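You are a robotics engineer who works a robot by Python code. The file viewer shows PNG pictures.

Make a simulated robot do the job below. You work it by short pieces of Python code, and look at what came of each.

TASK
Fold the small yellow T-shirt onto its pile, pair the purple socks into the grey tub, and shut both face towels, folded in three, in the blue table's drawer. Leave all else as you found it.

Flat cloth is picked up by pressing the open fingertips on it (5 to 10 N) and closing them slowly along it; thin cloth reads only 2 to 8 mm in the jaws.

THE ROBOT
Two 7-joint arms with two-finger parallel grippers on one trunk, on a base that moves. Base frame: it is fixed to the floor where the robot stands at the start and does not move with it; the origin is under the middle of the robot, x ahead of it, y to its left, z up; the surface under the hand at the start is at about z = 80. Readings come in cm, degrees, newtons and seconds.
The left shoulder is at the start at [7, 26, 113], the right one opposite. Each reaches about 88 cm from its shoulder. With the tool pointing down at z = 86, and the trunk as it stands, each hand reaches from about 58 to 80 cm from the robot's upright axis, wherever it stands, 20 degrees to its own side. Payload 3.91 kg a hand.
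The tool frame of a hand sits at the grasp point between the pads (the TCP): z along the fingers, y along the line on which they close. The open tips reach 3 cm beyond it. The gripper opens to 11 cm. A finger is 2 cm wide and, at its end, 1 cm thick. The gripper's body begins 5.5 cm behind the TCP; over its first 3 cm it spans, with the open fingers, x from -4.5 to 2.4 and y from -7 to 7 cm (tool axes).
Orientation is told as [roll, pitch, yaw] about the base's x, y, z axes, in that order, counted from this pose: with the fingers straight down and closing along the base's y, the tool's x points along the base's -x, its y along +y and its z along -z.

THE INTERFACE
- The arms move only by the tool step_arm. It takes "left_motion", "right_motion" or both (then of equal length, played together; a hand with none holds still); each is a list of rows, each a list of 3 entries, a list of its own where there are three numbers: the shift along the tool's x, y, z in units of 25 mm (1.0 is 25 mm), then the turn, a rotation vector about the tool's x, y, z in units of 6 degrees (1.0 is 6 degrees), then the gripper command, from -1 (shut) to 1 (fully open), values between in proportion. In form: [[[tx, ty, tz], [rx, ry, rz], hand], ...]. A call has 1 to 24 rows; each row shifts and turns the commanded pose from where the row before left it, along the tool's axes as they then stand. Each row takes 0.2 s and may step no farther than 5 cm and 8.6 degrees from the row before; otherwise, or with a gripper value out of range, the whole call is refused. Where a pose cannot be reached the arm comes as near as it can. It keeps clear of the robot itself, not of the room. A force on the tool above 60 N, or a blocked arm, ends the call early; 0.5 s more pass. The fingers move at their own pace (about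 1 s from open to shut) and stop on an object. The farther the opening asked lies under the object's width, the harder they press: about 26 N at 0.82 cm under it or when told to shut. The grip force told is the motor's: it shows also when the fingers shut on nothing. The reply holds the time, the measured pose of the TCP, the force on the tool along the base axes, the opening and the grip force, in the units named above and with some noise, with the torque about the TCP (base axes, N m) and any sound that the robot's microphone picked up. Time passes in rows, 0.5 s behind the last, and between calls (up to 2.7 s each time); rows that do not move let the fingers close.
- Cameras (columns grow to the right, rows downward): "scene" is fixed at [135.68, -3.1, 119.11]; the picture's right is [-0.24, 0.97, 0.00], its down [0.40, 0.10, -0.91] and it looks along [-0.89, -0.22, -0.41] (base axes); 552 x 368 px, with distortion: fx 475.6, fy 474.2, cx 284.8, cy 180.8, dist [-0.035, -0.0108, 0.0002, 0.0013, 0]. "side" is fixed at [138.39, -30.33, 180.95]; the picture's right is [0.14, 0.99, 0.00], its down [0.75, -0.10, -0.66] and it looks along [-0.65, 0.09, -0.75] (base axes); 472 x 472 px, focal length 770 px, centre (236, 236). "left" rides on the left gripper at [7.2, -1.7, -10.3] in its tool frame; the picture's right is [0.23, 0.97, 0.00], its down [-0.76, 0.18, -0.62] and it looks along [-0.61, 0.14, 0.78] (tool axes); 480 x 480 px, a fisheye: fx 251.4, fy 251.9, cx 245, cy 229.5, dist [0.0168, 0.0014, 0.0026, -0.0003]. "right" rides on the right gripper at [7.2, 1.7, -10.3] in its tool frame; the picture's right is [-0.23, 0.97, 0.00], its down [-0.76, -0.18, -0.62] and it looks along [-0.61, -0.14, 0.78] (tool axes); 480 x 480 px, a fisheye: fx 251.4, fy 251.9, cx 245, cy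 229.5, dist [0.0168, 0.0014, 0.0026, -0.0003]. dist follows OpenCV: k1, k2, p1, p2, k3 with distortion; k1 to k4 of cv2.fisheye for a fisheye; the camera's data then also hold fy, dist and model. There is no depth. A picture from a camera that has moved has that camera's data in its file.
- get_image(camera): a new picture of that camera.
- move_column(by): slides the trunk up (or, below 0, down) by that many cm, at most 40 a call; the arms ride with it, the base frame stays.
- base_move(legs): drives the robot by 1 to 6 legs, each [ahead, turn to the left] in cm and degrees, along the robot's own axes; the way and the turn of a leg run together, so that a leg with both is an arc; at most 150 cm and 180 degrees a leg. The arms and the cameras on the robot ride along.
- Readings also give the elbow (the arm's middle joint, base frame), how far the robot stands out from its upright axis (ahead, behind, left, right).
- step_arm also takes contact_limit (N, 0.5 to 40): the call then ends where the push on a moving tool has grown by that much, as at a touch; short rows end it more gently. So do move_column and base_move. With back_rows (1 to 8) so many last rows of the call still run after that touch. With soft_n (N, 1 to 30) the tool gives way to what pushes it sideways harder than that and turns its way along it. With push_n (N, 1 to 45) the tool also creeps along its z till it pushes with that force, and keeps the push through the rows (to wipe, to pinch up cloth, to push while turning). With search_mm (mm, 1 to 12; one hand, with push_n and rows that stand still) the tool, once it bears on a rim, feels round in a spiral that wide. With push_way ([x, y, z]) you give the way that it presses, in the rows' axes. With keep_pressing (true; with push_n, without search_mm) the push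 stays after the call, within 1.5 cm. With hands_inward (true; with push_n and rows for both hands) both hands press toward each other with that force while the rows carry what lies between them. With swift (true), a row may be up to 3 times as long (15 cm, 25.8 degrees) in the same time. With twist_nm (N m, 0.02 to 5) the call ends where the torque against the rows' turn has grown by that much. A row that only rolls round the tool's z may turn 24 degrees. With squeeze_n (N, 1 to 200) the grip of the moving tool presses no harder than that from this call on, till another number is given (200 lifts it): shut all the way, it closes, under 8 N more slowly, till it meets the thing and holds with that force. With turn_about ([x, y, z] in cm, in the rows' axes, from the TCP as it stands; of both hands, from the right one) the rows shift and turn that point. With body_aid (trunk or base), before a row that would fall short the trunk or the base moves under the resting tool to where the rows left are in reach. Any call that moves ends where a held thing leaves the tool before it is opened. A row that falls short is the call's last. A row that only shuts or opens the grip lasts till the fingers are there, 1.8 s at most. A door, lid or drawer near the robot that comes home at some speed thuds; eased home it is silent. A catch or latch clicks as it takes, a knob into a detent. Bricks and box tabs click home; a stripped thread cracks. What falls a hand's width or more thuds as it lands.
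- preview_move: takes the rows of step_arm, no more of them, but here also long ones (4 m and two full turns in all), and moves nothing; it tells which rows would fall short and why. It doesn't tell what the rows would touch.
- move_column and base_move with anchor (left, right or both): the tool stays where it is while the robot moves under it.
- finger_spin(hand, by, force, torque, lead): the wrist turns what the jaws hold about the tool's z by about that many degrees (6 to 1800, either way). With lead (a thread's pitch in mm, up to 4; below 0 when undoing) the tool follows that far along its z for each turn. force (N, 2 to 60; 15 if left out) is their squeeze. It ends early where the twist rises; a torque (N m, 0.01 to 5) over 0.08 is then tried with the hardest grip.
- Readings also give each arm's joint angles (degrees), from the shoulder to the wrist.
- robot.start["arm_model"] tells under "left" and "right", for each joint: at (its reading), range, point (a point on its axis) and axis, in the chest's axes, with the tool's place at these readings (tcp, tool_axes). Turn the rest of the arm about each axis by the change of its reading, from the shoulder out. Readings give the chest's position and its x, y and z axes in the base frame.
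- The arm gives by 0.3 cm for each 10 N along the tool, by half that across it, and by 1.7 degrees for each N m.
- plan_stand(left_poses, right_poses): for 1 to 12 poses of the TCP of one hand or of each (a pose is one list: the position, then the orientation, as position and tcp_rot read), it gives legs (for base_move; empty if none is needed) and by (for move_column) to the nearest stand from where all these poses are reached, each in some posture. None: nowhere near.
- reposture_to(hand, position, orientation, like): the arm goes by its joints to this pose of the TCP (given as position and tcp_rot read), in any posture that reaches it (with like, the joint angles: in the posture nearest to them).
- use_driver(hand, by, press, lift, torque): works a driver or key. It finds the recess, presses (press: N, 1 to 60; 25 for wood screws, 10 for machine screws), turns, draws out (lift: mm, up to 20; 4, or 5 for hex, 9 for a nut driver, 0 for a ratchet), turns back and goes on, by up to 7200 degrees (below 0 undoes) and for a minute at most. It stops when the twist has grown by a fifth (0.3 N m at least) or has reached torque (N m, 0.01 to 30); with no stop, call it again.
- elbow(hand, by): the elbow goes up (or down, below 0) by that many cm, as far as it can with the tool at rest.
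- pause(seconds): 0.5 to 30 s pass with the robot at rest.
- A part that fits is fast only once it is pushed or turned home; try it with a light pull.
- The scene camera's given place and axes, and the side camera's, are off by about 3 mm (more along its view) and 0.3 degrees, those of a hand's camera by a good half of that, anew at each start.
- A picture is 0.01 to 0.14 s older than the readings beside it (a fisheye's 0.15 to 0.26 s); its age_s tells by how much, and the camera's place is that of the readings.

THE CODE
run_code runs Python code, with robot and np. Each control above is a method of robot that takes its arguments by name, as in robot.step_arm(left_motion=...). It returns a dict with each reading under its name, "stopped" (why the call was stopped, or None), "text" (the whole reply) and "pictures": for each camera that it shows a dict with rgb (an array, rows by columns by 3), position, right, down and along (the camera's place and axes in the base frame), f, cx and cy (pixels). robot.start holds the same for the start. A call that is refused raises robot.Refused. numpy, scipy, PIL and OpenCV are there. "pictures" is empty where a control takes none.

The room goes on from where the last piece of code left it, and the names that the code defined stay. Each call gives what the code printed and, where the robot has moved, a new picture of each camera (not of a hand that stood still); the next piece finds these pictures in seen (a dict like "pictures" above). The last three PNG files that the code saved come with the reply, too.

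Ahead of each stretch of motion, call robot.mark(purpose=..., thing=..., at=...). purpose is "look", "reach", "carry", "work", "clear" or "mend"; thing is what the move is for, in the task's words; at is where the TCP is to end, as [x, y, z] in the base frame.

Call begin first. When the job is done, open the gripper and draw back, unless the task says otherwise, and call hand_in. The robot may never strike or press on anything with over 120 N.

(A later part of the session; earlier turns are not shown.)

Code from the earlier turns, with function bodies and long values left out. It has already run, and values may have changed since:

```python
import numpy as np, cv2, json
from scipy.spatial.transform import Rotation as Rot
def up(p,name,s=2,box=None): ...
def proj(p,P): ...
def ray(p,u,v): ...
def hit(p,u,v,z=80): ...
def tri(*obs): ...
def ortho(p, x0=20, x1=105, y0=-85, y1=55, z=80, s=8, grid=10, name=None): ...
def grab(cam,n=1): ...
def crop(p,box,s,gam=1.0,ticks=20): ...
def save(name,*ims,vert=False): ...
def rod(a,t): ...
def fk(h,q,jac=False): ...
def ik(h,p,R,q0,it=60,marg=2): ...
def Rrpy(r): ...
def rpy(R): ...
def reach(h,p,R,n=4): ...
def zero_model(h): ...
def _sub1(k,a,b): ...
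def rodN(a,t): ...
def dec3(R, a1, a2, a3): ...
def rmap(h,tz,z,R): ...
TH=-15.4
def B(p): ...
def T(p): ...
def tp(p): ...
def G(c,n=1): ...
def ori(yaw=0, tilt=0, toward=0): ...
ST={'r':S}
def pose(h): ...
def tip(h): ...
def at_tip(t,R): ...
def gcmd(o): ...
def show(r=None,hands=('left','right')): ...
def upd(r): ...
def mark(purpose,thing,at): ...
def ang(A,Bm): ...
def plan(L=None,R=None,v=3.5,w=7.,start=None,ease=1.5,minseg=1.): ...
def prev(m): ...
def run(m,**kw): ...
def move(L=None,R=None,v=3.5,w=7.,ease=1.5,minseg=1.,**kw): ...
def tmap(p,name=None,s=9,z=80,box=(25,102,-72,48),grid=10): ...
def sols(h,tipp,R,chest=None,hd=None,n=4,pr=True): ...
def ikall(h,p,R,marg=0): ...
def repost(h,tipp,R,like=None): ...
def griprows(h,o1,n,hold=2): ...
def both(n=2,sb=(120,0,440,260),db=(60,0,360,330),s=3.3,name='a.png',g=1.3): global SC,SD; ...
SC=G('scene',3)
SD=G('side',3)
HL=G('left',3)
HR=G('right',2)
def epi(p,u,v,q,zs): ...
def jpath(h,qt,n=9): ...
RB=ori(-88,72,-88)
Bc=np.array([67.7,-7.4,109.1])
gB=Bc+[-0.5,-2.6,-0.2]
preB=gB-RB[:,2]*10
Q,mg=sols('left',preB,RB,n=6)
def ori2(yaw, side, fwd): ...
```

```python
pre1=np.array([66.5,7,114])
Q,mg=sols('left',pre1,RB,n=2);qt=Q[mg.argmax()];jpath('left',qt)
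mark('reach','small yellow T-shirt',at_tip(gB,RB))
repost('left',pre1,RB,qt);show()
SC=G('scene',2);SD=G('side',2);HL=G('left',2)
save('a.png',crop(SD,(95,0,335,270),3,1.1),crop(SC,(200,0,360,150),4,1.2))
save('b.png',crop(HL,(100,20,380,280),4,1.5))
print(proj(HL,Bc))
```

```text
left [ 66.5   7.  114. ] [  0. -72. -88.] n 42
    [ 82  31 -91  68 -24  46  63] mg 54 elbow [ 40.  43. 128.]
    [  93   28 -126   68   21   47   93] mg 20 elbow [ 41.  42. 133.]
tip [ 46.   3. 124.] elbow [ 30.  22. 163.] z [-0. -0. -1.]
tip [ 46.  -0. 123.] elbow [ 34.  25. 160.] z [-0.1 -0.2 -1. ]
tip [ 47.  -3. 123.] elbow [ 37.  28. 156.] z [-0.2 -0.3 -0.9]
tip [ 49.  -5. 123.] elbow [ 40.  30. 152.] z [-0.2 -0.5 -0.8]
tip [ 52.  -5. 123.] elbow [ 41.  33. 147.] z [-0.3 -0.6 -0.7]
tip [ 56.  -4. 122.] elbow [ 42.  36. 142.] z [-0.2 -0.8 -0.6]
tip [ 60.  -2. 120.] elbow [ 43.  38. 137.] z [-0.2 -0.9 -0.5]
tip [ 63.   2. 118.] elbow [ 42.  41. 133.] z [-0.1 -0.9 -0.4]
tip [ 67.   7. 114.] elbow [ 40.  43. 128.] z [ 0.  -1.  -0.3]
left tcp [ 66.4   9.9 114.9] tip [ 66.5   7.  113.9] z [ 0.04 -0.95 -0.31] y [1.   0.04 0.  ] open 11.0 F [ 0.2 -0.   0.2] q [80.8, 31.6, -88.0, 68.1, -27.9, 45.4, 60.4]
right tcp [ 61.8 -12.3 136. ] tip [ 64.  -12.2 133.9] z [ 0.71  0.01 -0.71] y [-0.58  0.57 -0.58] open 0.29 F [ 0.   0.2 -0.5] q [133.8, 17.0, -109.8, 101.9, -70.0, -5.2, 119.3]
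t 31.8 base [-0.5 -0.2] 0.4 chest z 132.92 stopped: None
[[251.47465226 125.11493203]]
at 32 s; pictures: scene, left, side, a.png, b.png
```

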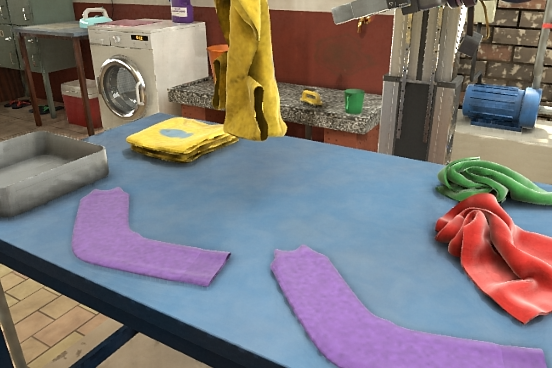

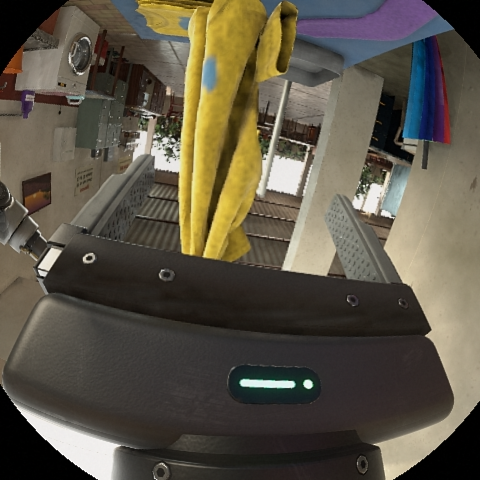

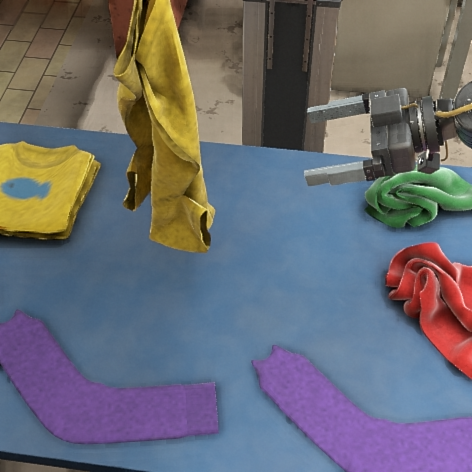

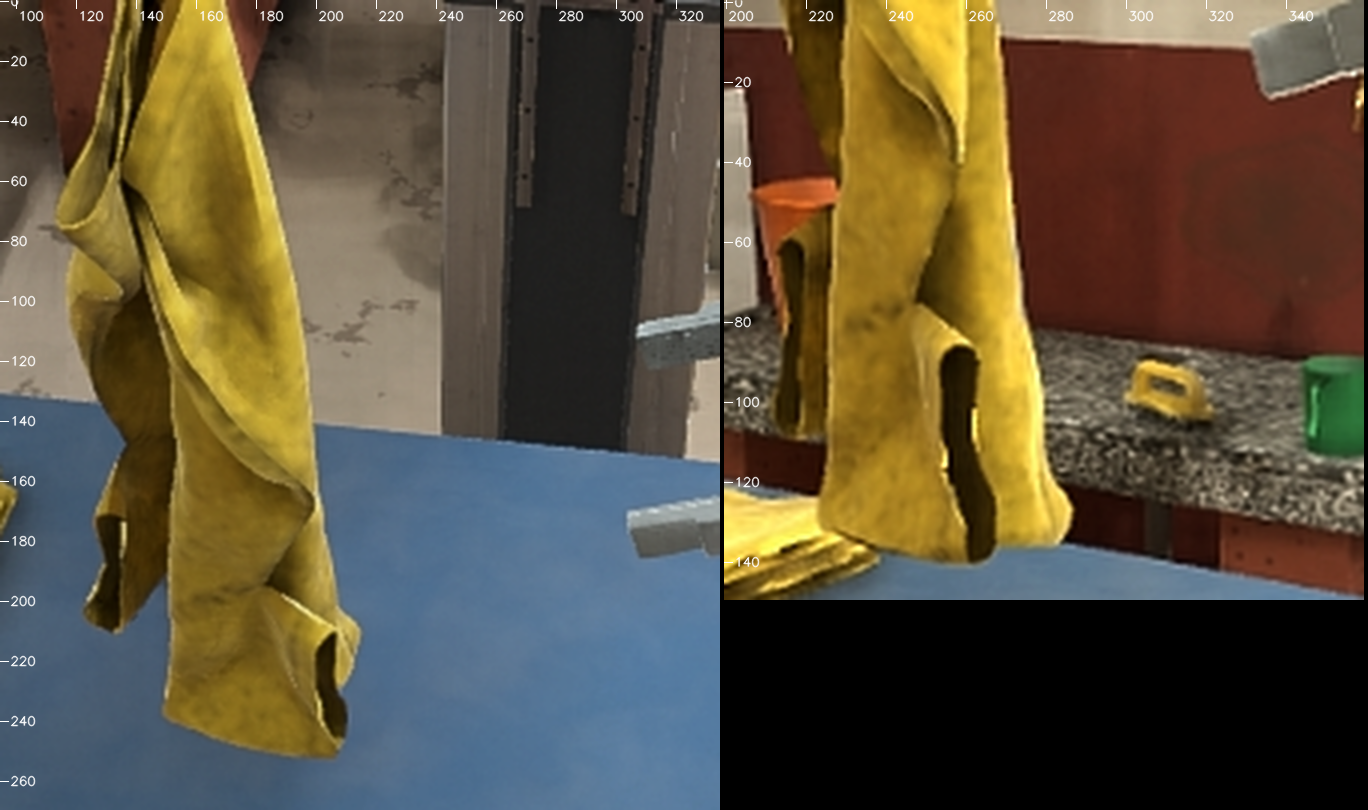

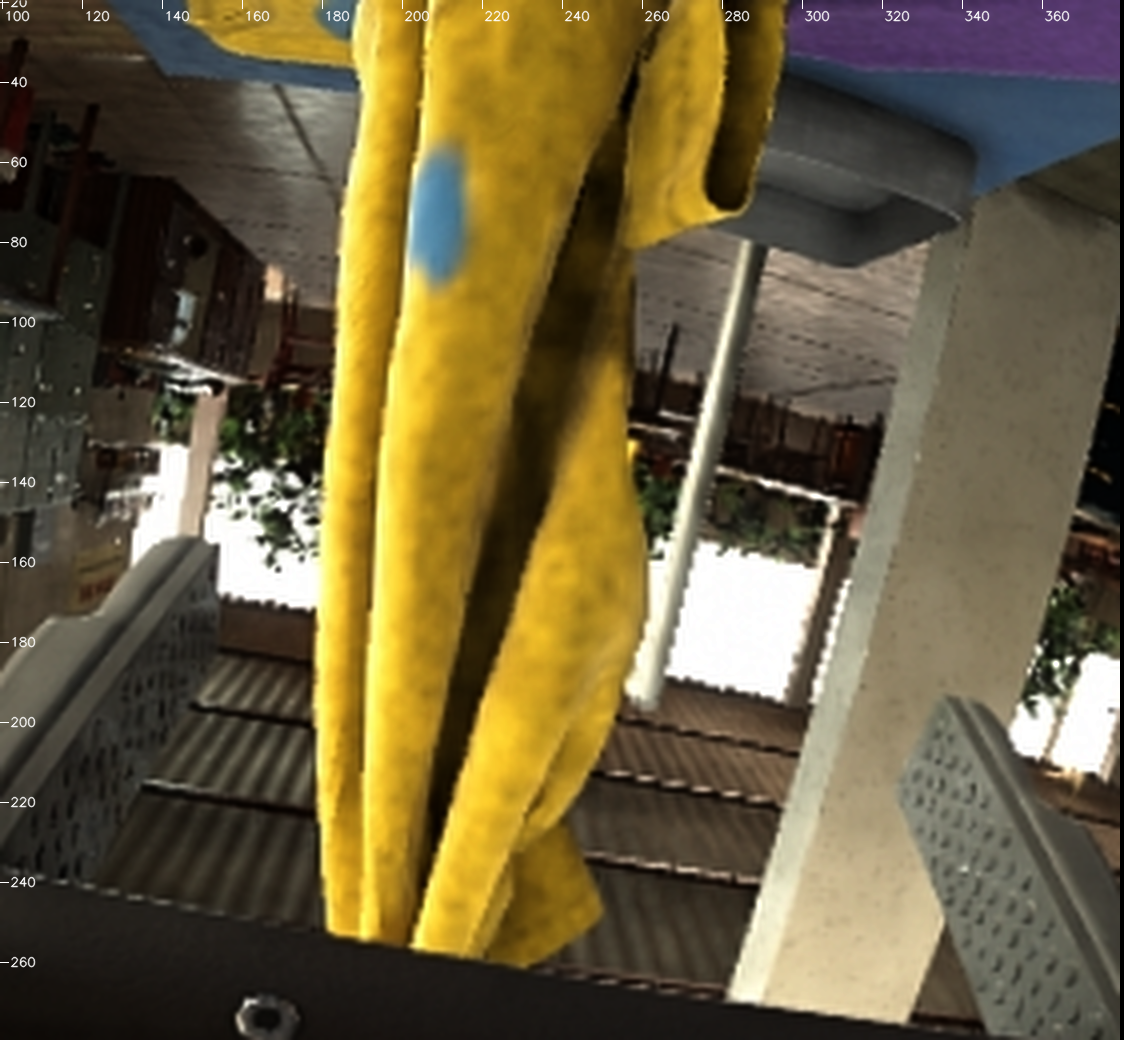

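```python
Bc,res=tri((SD,199,167),(SC,259,40));print(Bc,res,proj(HL,Bc))
gB=Bc+[0.0,-2.6,-0.2]
m=plan(L=[(at_tip(gB-RB[:,2]*6,RB),RB,4.2),(at_tip(gB,RB),RB,4.2)],v=2.2);print(prev(m));run(m);show(hands=['left'])
SC=G('scene');SD=G('side');HL=G('left',2)
save('a.png',crop(SD,(95,60,275,270),4,1.1),crop(SC,(200,0,320,150),5,1.2))
save('b.png',crop(HL,(120,60,380,300),4,1.3))
```

```text
[ 67.54  -7.32 108.97] [0.05 0.05] [[250.44430344 123.68248224]]
(10, 'every row is in reach')
left tcp [ 67.5  -7.  109.8] tip [ 67.6  -9.9 108.8] z [ 0.03 -0.95 -0.31] y [ 1.    0.03 -0.  ] open 4.16 F [-0.2  0.   0.1] q [76.1, 9.1, -87.8, 51.4, -25.0, 39.0, 59.3]
t 34.3 base [-0.5 -0.2] 0.4 chest z 132.92 stopped: None
  > left joints allow a turn about the tool's z of: [290.0, -160.0]
at 34 s; pictures: scene, left, side, a.png, b.png
```

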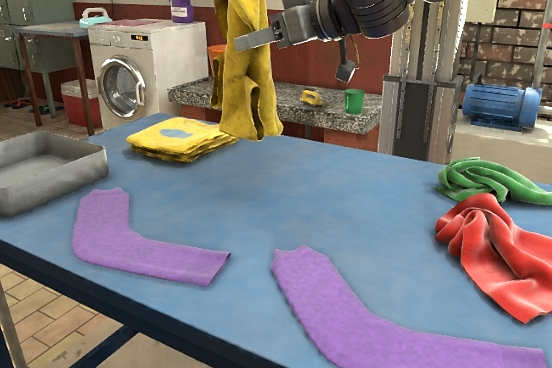

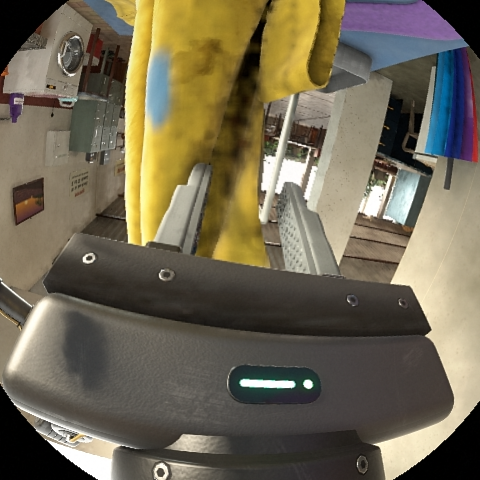

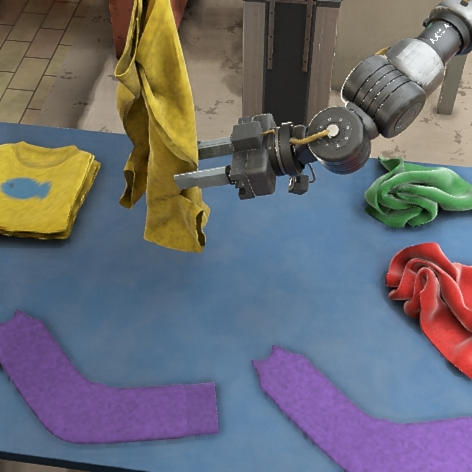

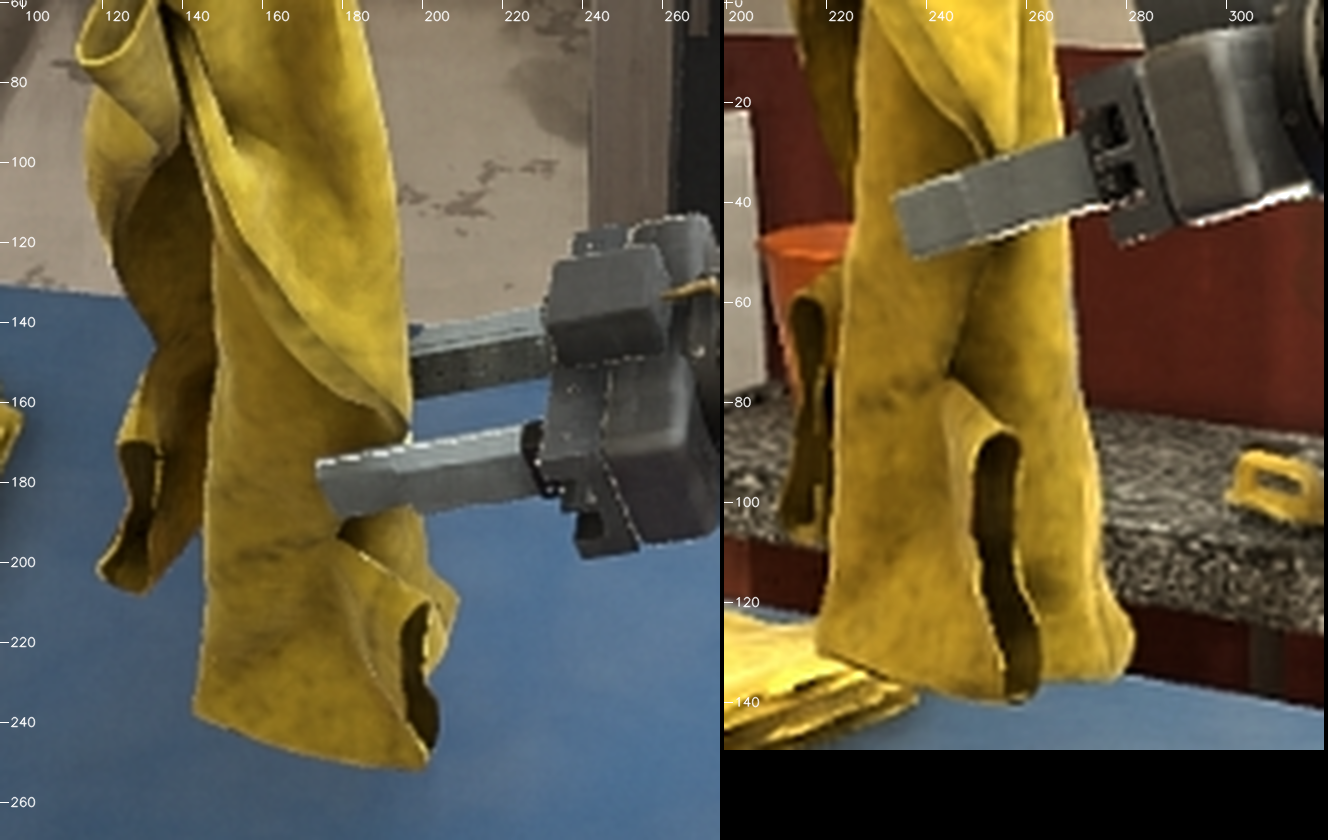

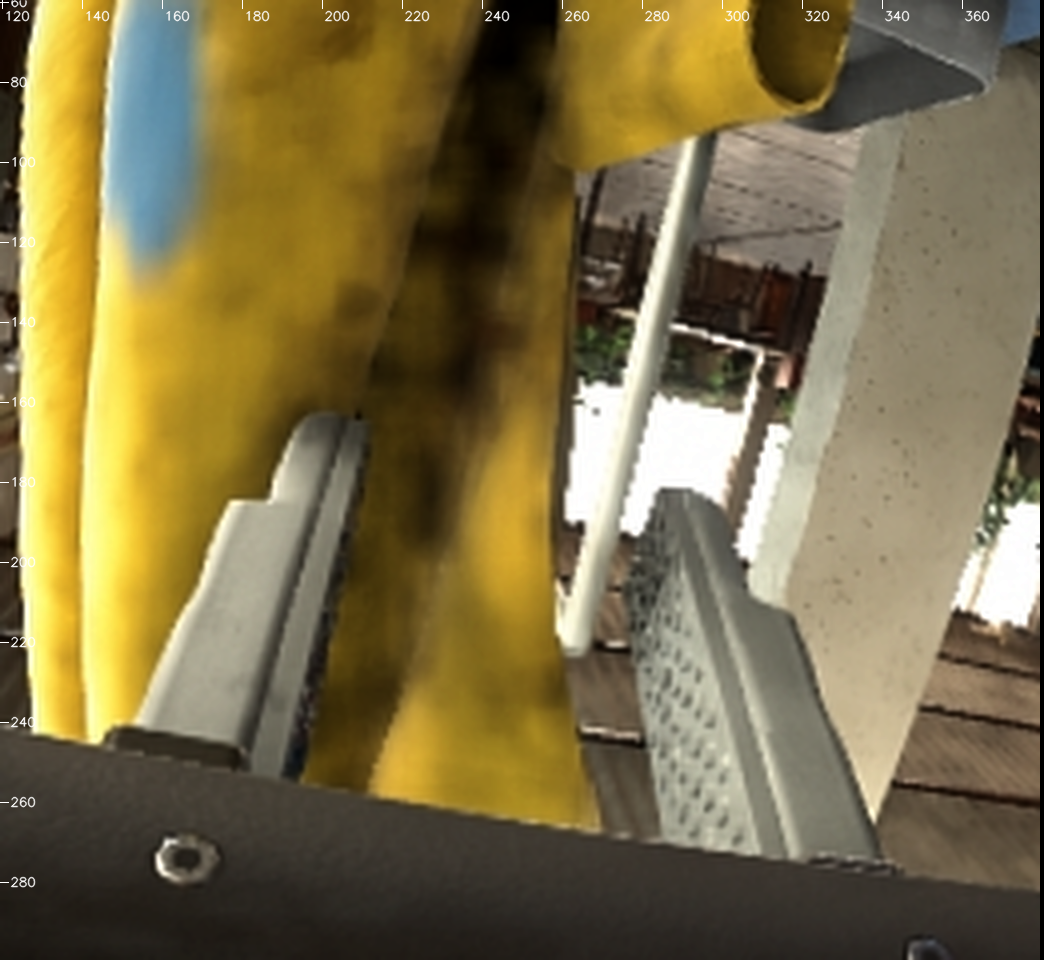

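```python
def shut(h,n=1):
    return run({h+'_motion':griprows(h,0,n,0)})
shut('left');show(hands=['left'])
RLs=ori2(-90,-35,20);RRs=ori2(90,25,20)
tl=np.array([68,7.5,126]);tr=np.array([68,-17.5,126])
m=plan(L=[(at_tip([68,-1,116],ori2(-90,-55,8)),ori2(-90,-55,8)),(at_tip(tl,RLs),RLs)],R=[(at_tip([66,-15,130],ori2(75,12,32)),ori2(75,12,32)),(at_tip(tr,RRs),RRs)],v=2.5,w=6);print(prev(m))
if ST['r']['left_opening']>0.1 and 'every' in prev(m)[1]:
    mark('work','small yellow T-shirt',at_tip(tl,RLs));run(m);show()
    SC=G('scene');SD=G('side')
    save('a.png',crop(SD,(60,0,380,330),3,1.1))
```

```text
left tcp [ 67.5  -7.1 109.7] tip [ 67.6  -9.9 108.8] z [ 0.03 -0.95 -0.31] y [ 1.    0.03 -0.  ] open 0.26 F [ 0.2 -0.   0.3] q [76.0, 9.1, -87.8, 51.2, -25.0, 39.0, 59.3]
t 36.9 base [-0.5 -0.2] 0.4 chest z 132.92 stopped: None
  > left_mean force: [0.27, 0.01, 0.16]
  > right_mean force: [-0.03, 0.12, -0.58]
  > left joints allow a turn about the tool's z of: [290.0, -160.0]
(12, 'every row is in reach')
left tcp [ 67.2   9.3 128.3] tip [ 68.    7.6 126. ] z [ 0.28 -0.57 -0.77] y [0.94 0.   0.34] open 0.26 F [ 0.3 -1.4 -0.4] q [113.2, 24.4, -102.7, 77.5, -49.2, 24.6, 61.4]
right tcp [ 67.1 -18.7 128.6] tip [ 68.  -17.4 126. ] z [ 0.31  0.42 -0.85] y [-0.94  0.   -0.34] open 0.26 F [-0.3  1.1  0. ] q [121.3, 29.4, -114.5, 79.5, -51.5, 27.8, 57.9]
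t 40.0 base [-0.5 -0.2] 0.4 chest z 132.96 stopped: None
  > left joints allow a turn about the tool's z of: [260.0, -130.0]
  > right joints allow a turn about the tool's z of: [130.0, -240.0]
at 40 s; pictures: scene, right, left, side, a.png
```

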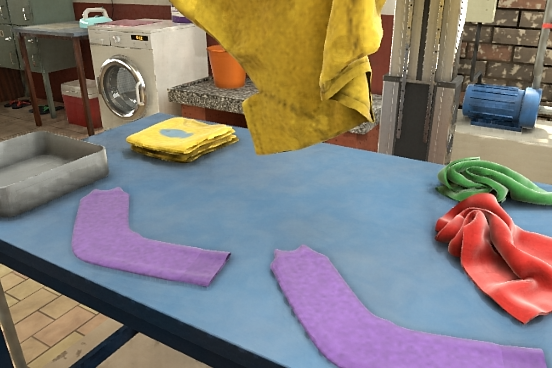

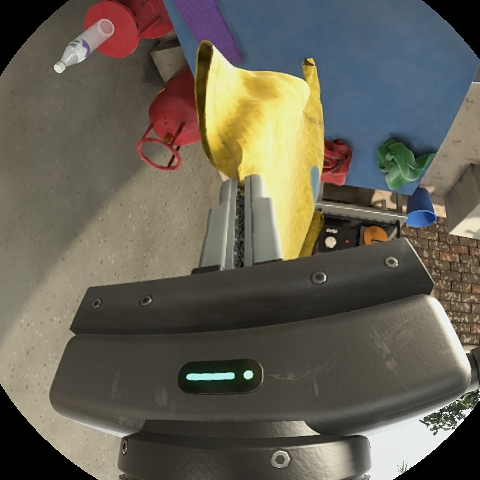

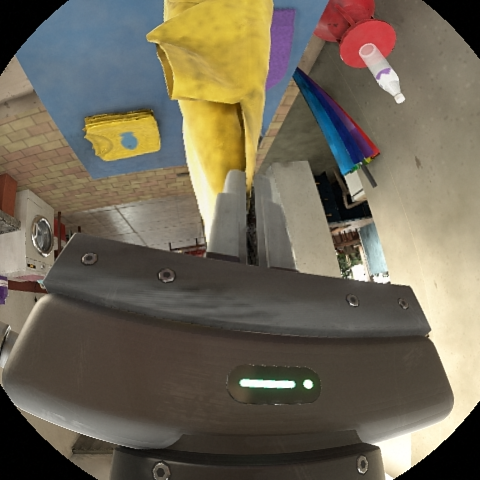

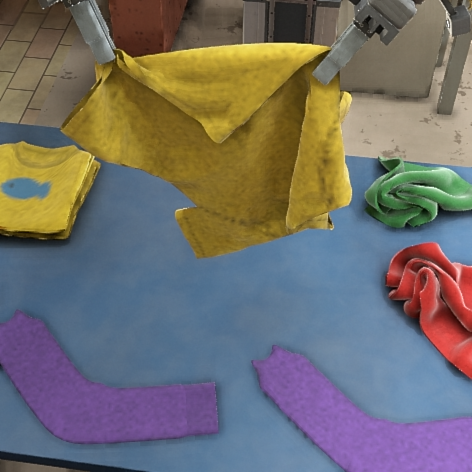

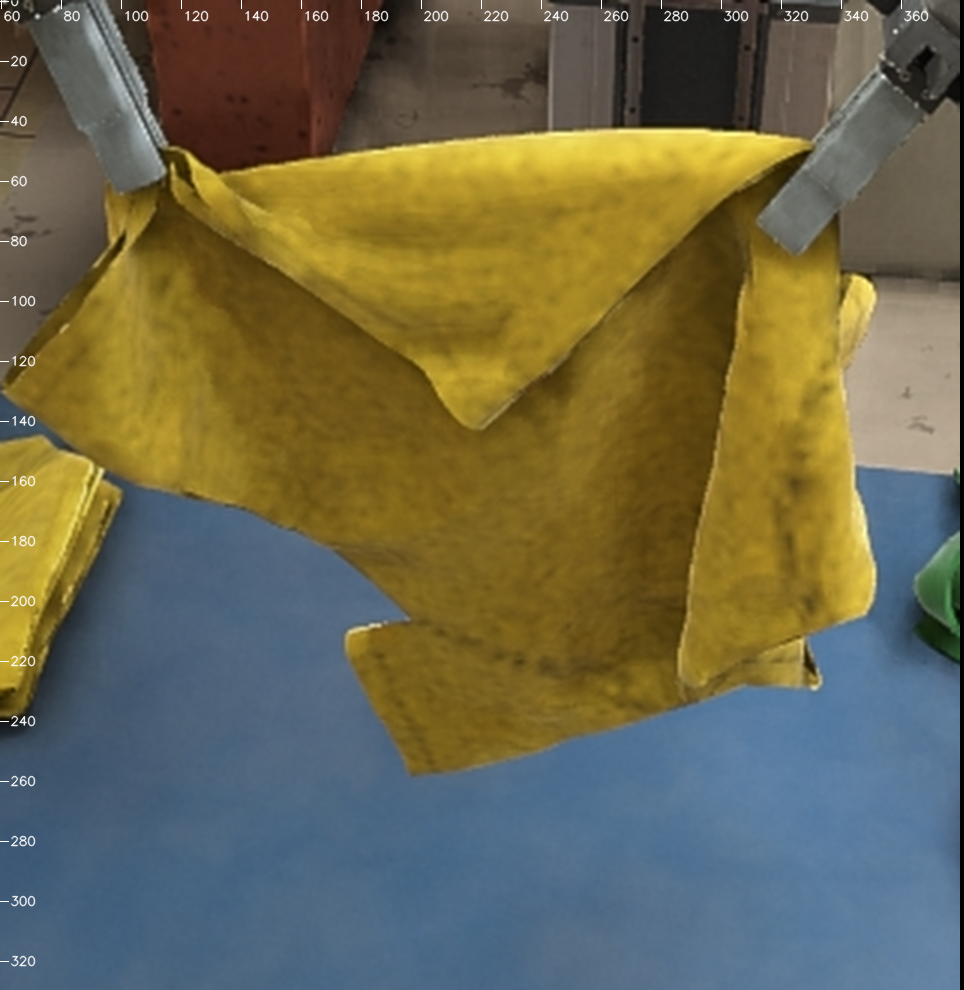

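```python
SC=G('scene',3);SD=G('side',3);HL=G('left',3);HR=G('right',3)
save('a.png',crop(SD,(50,20,370,270),4.2,0.9))
save('b.png',crop(SC,(150,0,400,170),5.5,1.0))
save('c.png',crop(HL,(130,0,300,260),4,1.5),crop(HR,(180,20,350,280),4,1.8))
```

```text
at 43 s; pictures: a.png, b.png, c.png
```

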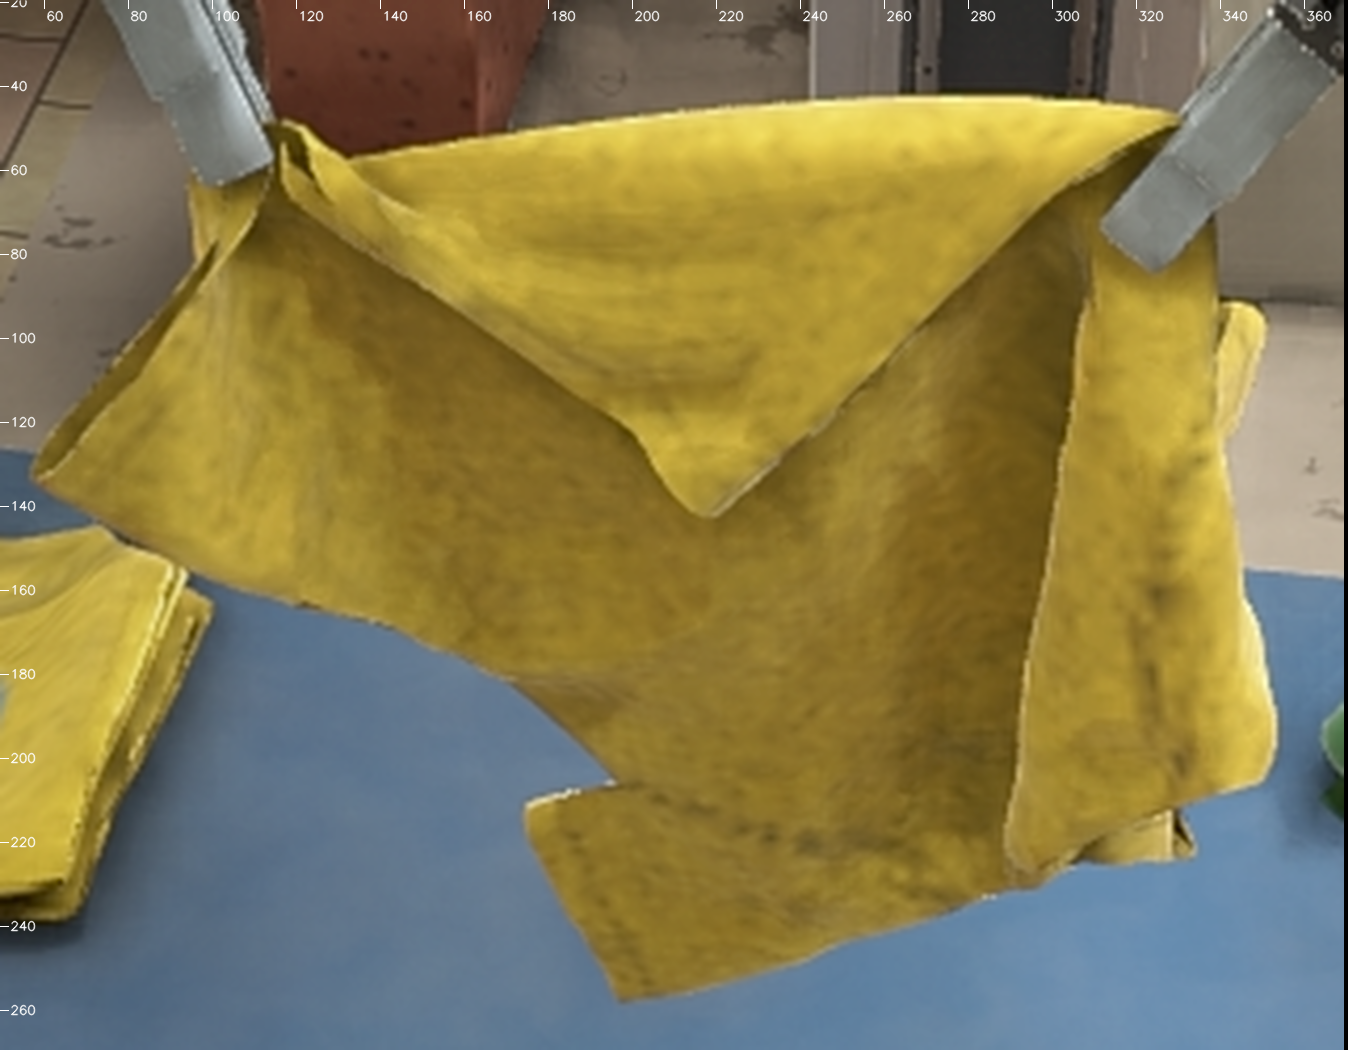

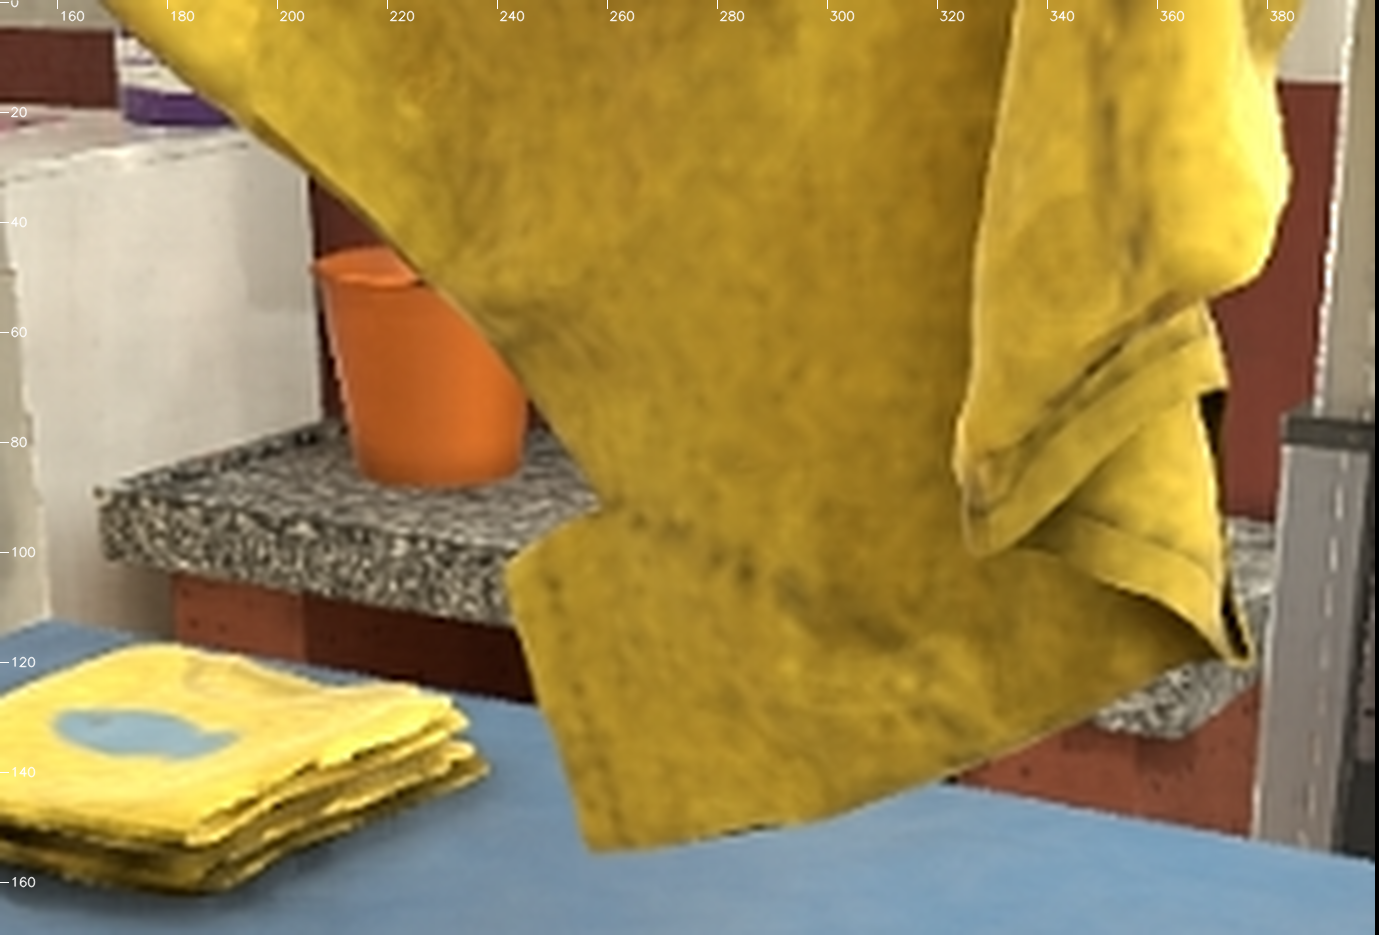

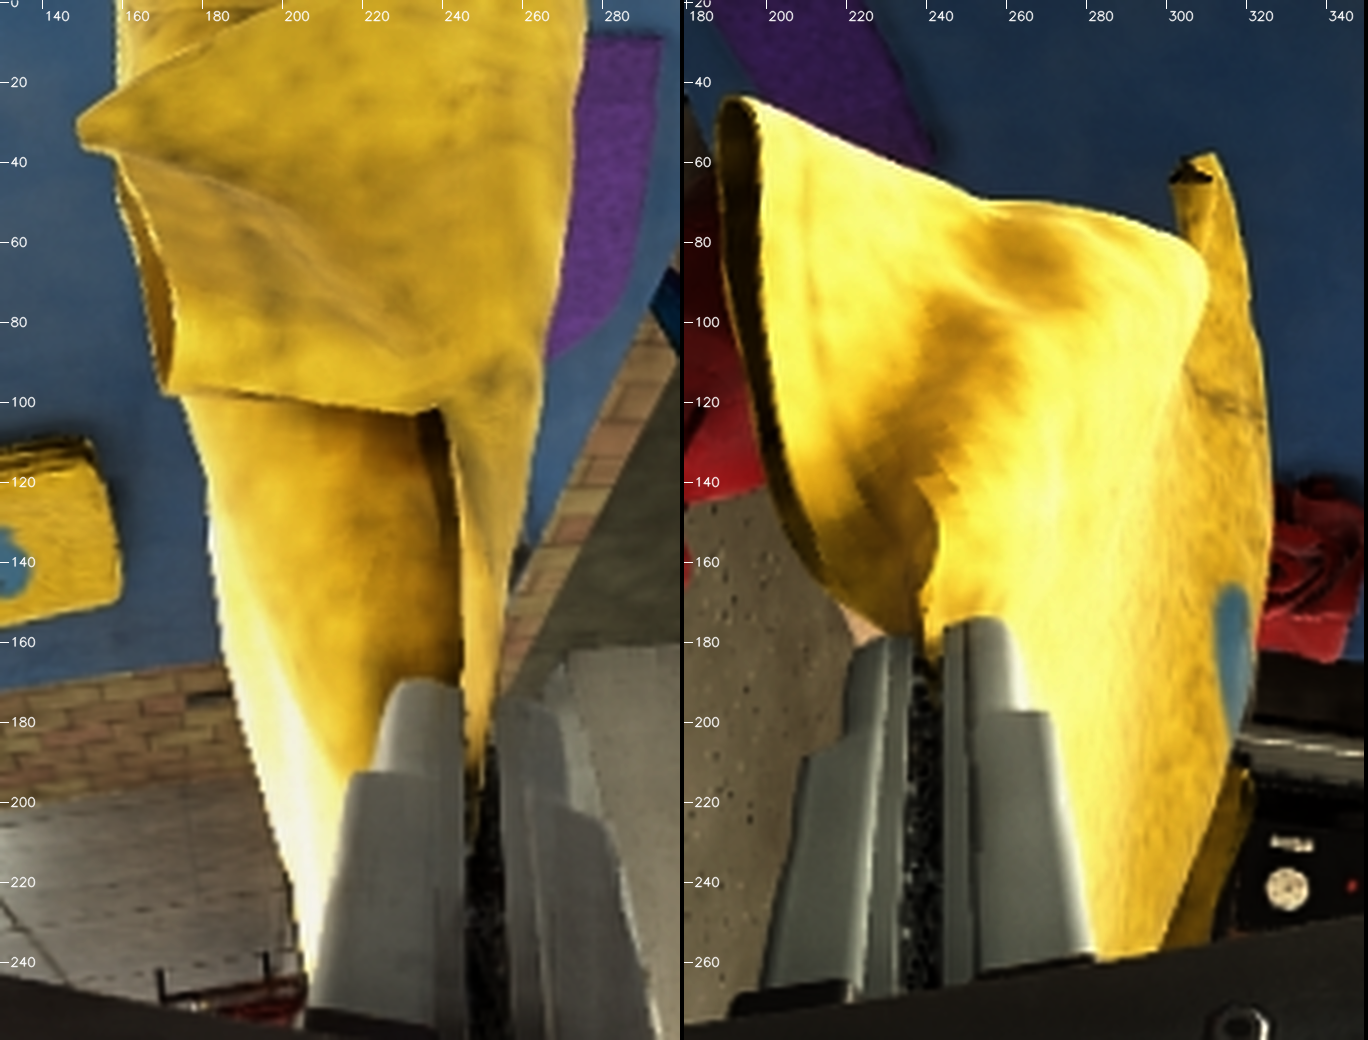

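```python
pts=dict(C1=tri((SD,58,133),(HR,193,44)),pitA=tri((SD,196,206),(SC,258,93)),cuffAin=tri((SD,174,211),(SC,241,102)),cuffAout=tri((SD,197,257),(SC,257,154)),
 neckA=tri((SD,333,223),(SC,377,120)),neckB=tri((SD,291,226),(SC,326,99)),shB=tri((SD,331,207),(SC,357,55)),shB2=tri((SD,353,200),(SC,381,44)),
 cuffBin=tri((SD,347,92),(HL,171,97)),mid=tri((SD,171,181),(SC,238,59)))
for k,v in pts.items():print(k,v)
print(epi(SD,218,143,HR,[116,118,120,122,124]))
print(epi(SD,341,125,HL,[104,106,108,110,112]))
print(epi(HL,239,101,SD,[116,118,120,122]))
```

```text
C1 (array([ 72.91, -23.55, 117.83]), array([0.22, 0.22]))
pitA (array([ 66.75,  -8.21, 100.36]), array([0.05, 0.05]))
cuffAin (array([ 66.46, -11.7 ,  98.4 ]), array([0.08, 0.08]))
cuffAout (array([67.54, -8.28, 89.87]), array([0.13, 0.13]))
neckA (array([65.51, 11.69, 98.34]), array([0.17, 0.17]))
neckB (array([ 70.28,   5.63, 101.92]), array([0.04, 0.04]))
shB (array([ 72.49,  10.68, 108.83]), array([0.05, 0.05]))
shB2 (array([ 72.18,  13.49, 110.32]), array([0.23, 0.23]))
cuffBin (array([ 64.24,  10.93, 121.13]), array([0.23, 0.23]))
mid (array([ 67.5 , -11.39, 105.73]), array([0.03, 0.03]))
[(116, [70.2, -4.3, 116.0], [270.0, 180.0]), (118, [72.4, -3.9, 118.0], [251.0, 193.0]), (120, [74.6, -3.5, 120.0], [231.0, 206.0]), (122, [76.8, -3.2, 122.0], [211.0, 220.0]), (124, [79.0, -2.8, 124.0], [192.0, 232.0])]
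[(104, [50.6, 11.5, 104.0], [34.0, 5.0]), (106, [52.9, 11.4, 106.0], [49.0, 8.0]), (108, [55.3, 11.3, 108.0], [67.0, 11.0]), (110, [57.7, 11.2, 110.0], [89.0, 16.0]), (112, [60.0, 11.1, 112.0], [114.0, 23.0])]
[(116, [70.1, 4.6, 116.0], [288.0, 149.0]), (118, [69.4, 6.7, 118.0], [307.0, 134.0]), (120, [68.6, 8.7, 120.0], [326.0, 119.0]), (122, [67.8, 10.8, 122.0], [345.0, 103.0])]
at 43 s; pictures: none, as the robot has not moved
```

```python
def Z(a):return rod([0,0,1],np.radians(a))
BODY=np.array([[x,y,z] for x in(-4.5,2.4) for y in(-7,7) for z in(-8.5,-11.5)]+[[x,y,z] for x in(5,9.5) for y in(-4,4) for z in(-12,-16)])
def low(R,op=0):return (BODY@R.T)[:,2].min(),min((R@np.array([x,y*(op/2+1),0]))[2] for x in(-1,1) for y in(-1,1))
dd=np.array([-1,1,0])/2**.5
Re=np.array([34.5,-8.5,81.5]);Le=np.array([52.2,8.7,81.5])
def layplan(off=38,f0=40,f1=33):
    Lw=[];Rw=[]
    # swing round to the start
    c0=(tip('left')+tip('right'))/2;c1=(Re+Le)/2-dd*off;c1[2]=119
    cm=(c0+c1)/2+[1,0,1];hv=Z(-24)@np.array([0,12.4,0])
    A=Z(-24)@ori2(-90,-35,30);Bm=Z(-24)@ori2(90,20,28);Lw.append((at_tip(cm+hv,A),A));Rw.append((at_tip(cm-hv,Bm),Bm))
    for o,z,f,sl in((off,119,f0,-32),(off*.72,107,f0-2,-28),(off*.36,93.5,f1,-22),(0,81.6,f1,-18)):
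        A=Z(-45)@ori2(-90,sl,f);Bm=Z(-45)@ori2(90,12,f if o<off*.5 else 30)
        a=Le-dd*o;a[2]=z;b=Re-dd*o;b[2]=z
        Lw.append((at_tip(a,A),A));Rw.append((at_tip(b,Bm),Bm))
    return Lw,Rw
Lw,Rw=layplan();print(low(Lw[-1][1],2.5),low(Rw[-1][1],2.5))
print(prev(plan(Lw[:2],Rw[:2],v=3)));print(prev(plan(Lw,Rw,v=3.5)))
for (p,Rm) in Lw:sols('left',(p+3*Rm[:,2]).round(),Rm,n=2)
for (p,Rm) in Rw:sols('right',(p+3*Rm[:,2]).round(),Rm,n=2)
```

```text
(np.float64(2.3453308789598197), np.float64(-1.484601286961036)) (np.float64(2.7419607895812486), np.float64(-1.3998072446044347))
(12, 'left hand would fall short: row 8, 9, 10, 11, 12 (row 8: the arm is stretched; short by 2.8 cm and 4.0 degrees; no clear posture reaches the last pose from here; it does with the base 20.0 cm ahead and 0.0 to the left; with body_aid the robot looks for a place from which the rows are in reach)')
(26, 'left hand would fall short: row 3, 4, 5, 6, 7 (row 3: the arm is stretched; short by 0.9 cm and 1.0 degrees; another posture of the arm reaches the last pose; with body_aid the robot looks for a place from which the rows are in reach)\nright hand would fall short: row 10, 11, 12, 13 (row 10: joint 5, 7 at its end (1 is at the shoulder); short by 5.7 cm and 1.0 degrees; another posture of the arm reaches the last pose; with body_aid the robot looks for a place from which the rows are in reach)')
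left [ 75.  -5. 124.] [  35.  -30. -133.] n 47
    [ 107   -3 -126   34  -19   57   51] mg 19 elbow [ 43.  22. 142.]
    [ 89 -13  36  11 -42 -81 -74] mg 8 elbow [ 44.  19. 135.]
left [ 79. -18. 119.] [  45.  -24. -157.] n 0
left [ 72. -11. 107.] [  42.  -22. -153.] n 30
    [  90  -10 -134   27   -2   52   39] mg 13 elbow [ 44.  18. 131.]
    [  74  -19   33   11  -27  -72 -113] mg 4 elbow [ 43.  16. 126.]
left [62. -1. 94.] [  35.  -18. -147.] n 47
    [ 75  15 -94  69 -44   9   0] mg 38 elbow [ 43.  33. 123.]
    [ 57   8 -46  59 -73 -18 -27] mg 10 elbow [ 40.  30. 114.]
left [52.  9. 82.] [  34.  -15. -145.] n 44
    [ 59  32 -95  87 -33  -5  -9] mg 51 elbow [ 35.  44. 115.]
    [ 35  25 -48  82 -62 -21 -30] mg 22 elbow [ 29.  40. 106.]
right [ 65. -27. 124.] [-30. -18.  76.] n 22
    [ 130   38 -124  103  -53    3   84] mg 22 elbow [ 32. -47. 152.]
    [-57 139  68 102 -62   0  81] mg 8 elbow [ 33. -48. 149.]
right [ 61. -35. 119.] [-31. -10.  51.] n 11
    [ 127   39 -124  110  -71   -9  108] mg 12 elbow [ 33. -47. 150.]
    [-55 140  59 110 -73 -10 108] mg 6 elbow [ 33. -48. 150.]
right [ 54. -28. 107.] [-31. -10.  51.] n 2
    [ 123   20 -144  127  -55  -25  138] mg 3 elbow [ 39. -37. 151.]
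right [ 44. -18.  94.] [-34. -10.  52.] n 0
right [34. -8. 82.] [-34. -10.  52.] n 15
    [  31   17  -96  114   -4 -111   48] mg 3 elbow [ 26. -34. 101.]
    [ -19  -22  -41  110   82  -33 -108] mg 1 elbow [ -2. -10. 100.]
at 43 s; pictures: scene, side
```

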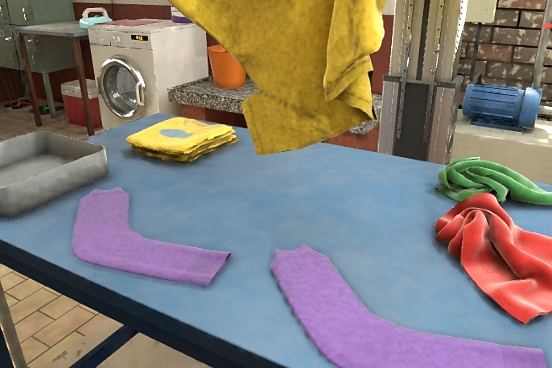

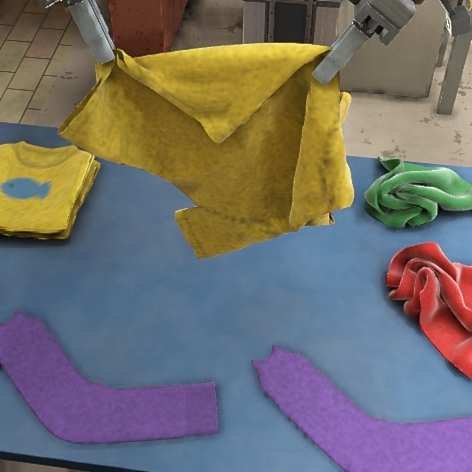

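```python
def layplan(phi=12,fL=50,sL=-15,fR=(28,15,10,10),sR=(15,20,20,18),yR=(90,90,90,90),extra=2):
    psi=45-phi;dd=Z(-psi)@np.array([-1.,0,0]);dz=24.7*np.sin(np.radians(phi));D=37*np.cos(np.radians(phi))+9*np.sin(np.radians(phi))
    Lw=[];Rw=[]
    for k,f in enumerate((1,.7,.35,0)):
        o=(D+extra)*f;z=81.5+(D+.5-1.5)*f+(1.5 if k==0 else 0)
        b=Re-dd*o;b[2]=z
        oL=max(o-dz,0);a=Le-dd*oL;a[2]=max(z-dz,81.7)
        A=Z(-psi)@ori2(-90,[sL,-22,-22,-20][k],[fL,38,33,33][k]);Bm=Z(-psi)@ori2(yR[k],sR[k],fR[k])
        Lw.append((at_tip(a,A),A));Rw.append((at_tip(b,Bm),Bm))
    return Lw,Rw
for kw in [dict(),dict(phi=18),dict(phi=12,fR=(25,5,0,0),yR=(90,100,110,110)),dict(phi=12,fR=(25,10,15,20),sR=(20,30,30,25),yR=(90,100,110,110))]:
    Lw,Rw=layplan(**kw);print(kw,[ (p+3*Rm[:,2]).round().tolist() for p,Rm in Lw+Rw])
    print([int(max(sols('left',p+3*Rm[:,2],Rm,pr=False)[1],default=-1)) for p,Rm in Lw],[int(max(sols('right',p+3*Rm[:,2],Rm,pr=False)[1],default=-1)) for p,Rm in Rw])
    print(prev(plan(Lw,Rw,v=4)))
```

```text
{} [[81.0, -10.0, 115.0], [71.0, -4.0, 102.0], [60.0, 4.0, 89.0], [52.0, 9.0, 82.0], [68.0, -30.0, 120.0], [58.0, -24.0, 107.0], [46.0, -16.0, 94.0], [34.0, -8.0, 82.0]]
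[11, 31, 47, 52] [21, 24, 18, 23]
(27, 'every row is in reach')
{'phi': 18} [[81.0, -6.0, 112.0], [70.0, -1.0, 100.0], [58.0, 6.0, 87.0], [52.0, 9.0, 82.0], [70.0, -27.0, 120.0], [59.0, -21.0, 107.0], [47.0, -15.0, 94.0], [34.0, -8.0, 82.0]]
[22, 37, 50, 51] [25, 27, 20, 23]
(24, 'every row is in reach')
{'phi': 12, 'fR': (25, 5, 0, 0), 'yR': (90, 100, 110, 110)} [[81.0, -10.0, 115.0], [71.0, -4.0, 102.0], [60.0, 4.0, 89.0], [52.0, 9.0, 82.0], [68.0, -30.0, 120.0], [58.0, -24.0, 107.0], [46.0, -16.0, 94.0], [34.0, -8.0, 82.0]]
[11, 31, 47, 52] [23, 29, 23, 25]
(27, 'every row is in reach')
{'phi': 12, 'fR': (25, 10, 15, 20), 'sR': (20, 30, 30, 25), 'yR': (90, 100, 110, 110)} [[81.0, -10.0, 115.0], [71.0, -4.0, 102.0], [60.0, 4.0, 89.0], [52.0, 9.0, 82.0], [68.0, -30.0, 120.0], [58.0, -24.0, 107.0], [46.0, -16.0, 94.0], [34.0, -8.0, 82.0]]
[11, 31, 47, 52] [25, 31, 14, 22]
(27, 'every row is in reach')
at 43 s; pictures: scene, side
```

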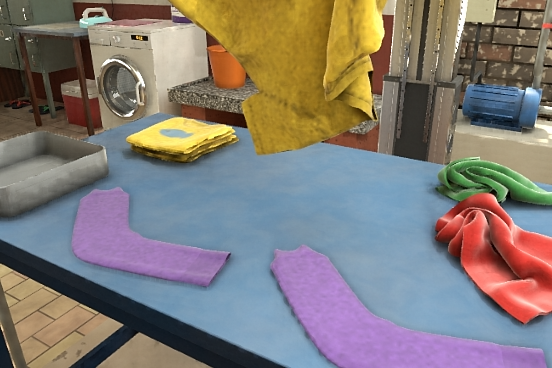

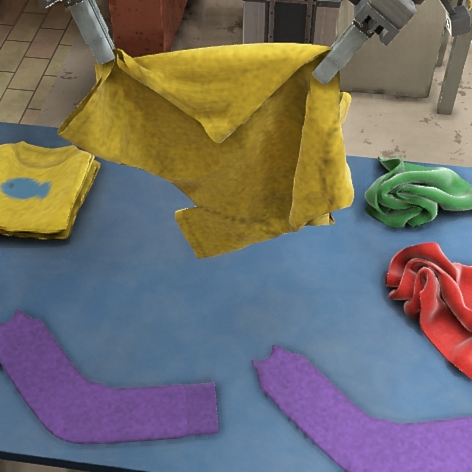

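```python
def track(m):
    out={}
    for key,rows in m.items():
        h=key.split('_')[0];p,Rm=pose(h);l=[]
        for r in rows:
            p=p+Rm@np.array(r[0])*2.5;Rm=Rm@Rot.from_rotvec(np.radians(6*np.array(r[1]))).as_matrix();l.append(p+3*Rm[:,2])
        out[h]=np.array(l)
    return out
Lw,Rw=layplan(phi=15)
m=plan(Lw,Rw,v=4);t=track(m);print(np.linalg.norm(t['left']-t['right'],axis=1).round(1),prev(m))
m=plan(Lw[:1],Rw[:1],v=2.0,w=4.5,ease=3);print(prev(m))
mark('work','small yellow T-shirt',Lw[-1][0]);run(m);show()
SC=G('scene');SD=G('side');HL=G('left')
save('a.png',crop(SD,(0,60,340,400),3,1.0))
```

```text
[24.6 24.  23.7 23.7 23.8 24.  24.3 24.5 24.7 24.7 24.7 24.7 24.6 24.6
 24.7 24.8 24.8 24.8 24.7 24.5 24.3 24.2 24.2 24.3 24.5 24.7] (26, 'every row is in reach')
(15, 'every row is in reach')
left tcp [ 79.8  -6.4 115.5] tip [ 81.3  -8.2 113.7] z [ 0.51 -0.59 -0.62] y [ 0.55 -0.32  0.77] open 0.26 F [-0.  -0.2  0. ] q [94.5, -5.0, -114.7, 36.8, -22.7, 18.4, 26.8]
right tcp [ 67.5 -28.6 122.7] tip [ 69.1 -28.6 120.1] z [ 0.52 -0.01 -0.85] y [-0.77  0.44 -0.47] open 0.23 F [-0.   0.4 -0.5] q [120.7, 32.8, -119.4, 90.8, -60.6, -1.1, 84.2]
t 46.2 base [-0.5 -0.2] 0.4 chest z 132.95 stopped: None
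  > left joints allow a turn about the tool's z of: [230.0, -200.0]
  > right joints allow a turn about the tool's z of: [90.0, -260.0]
at 46 s; pictures: scene, right, left, side, a.png
```

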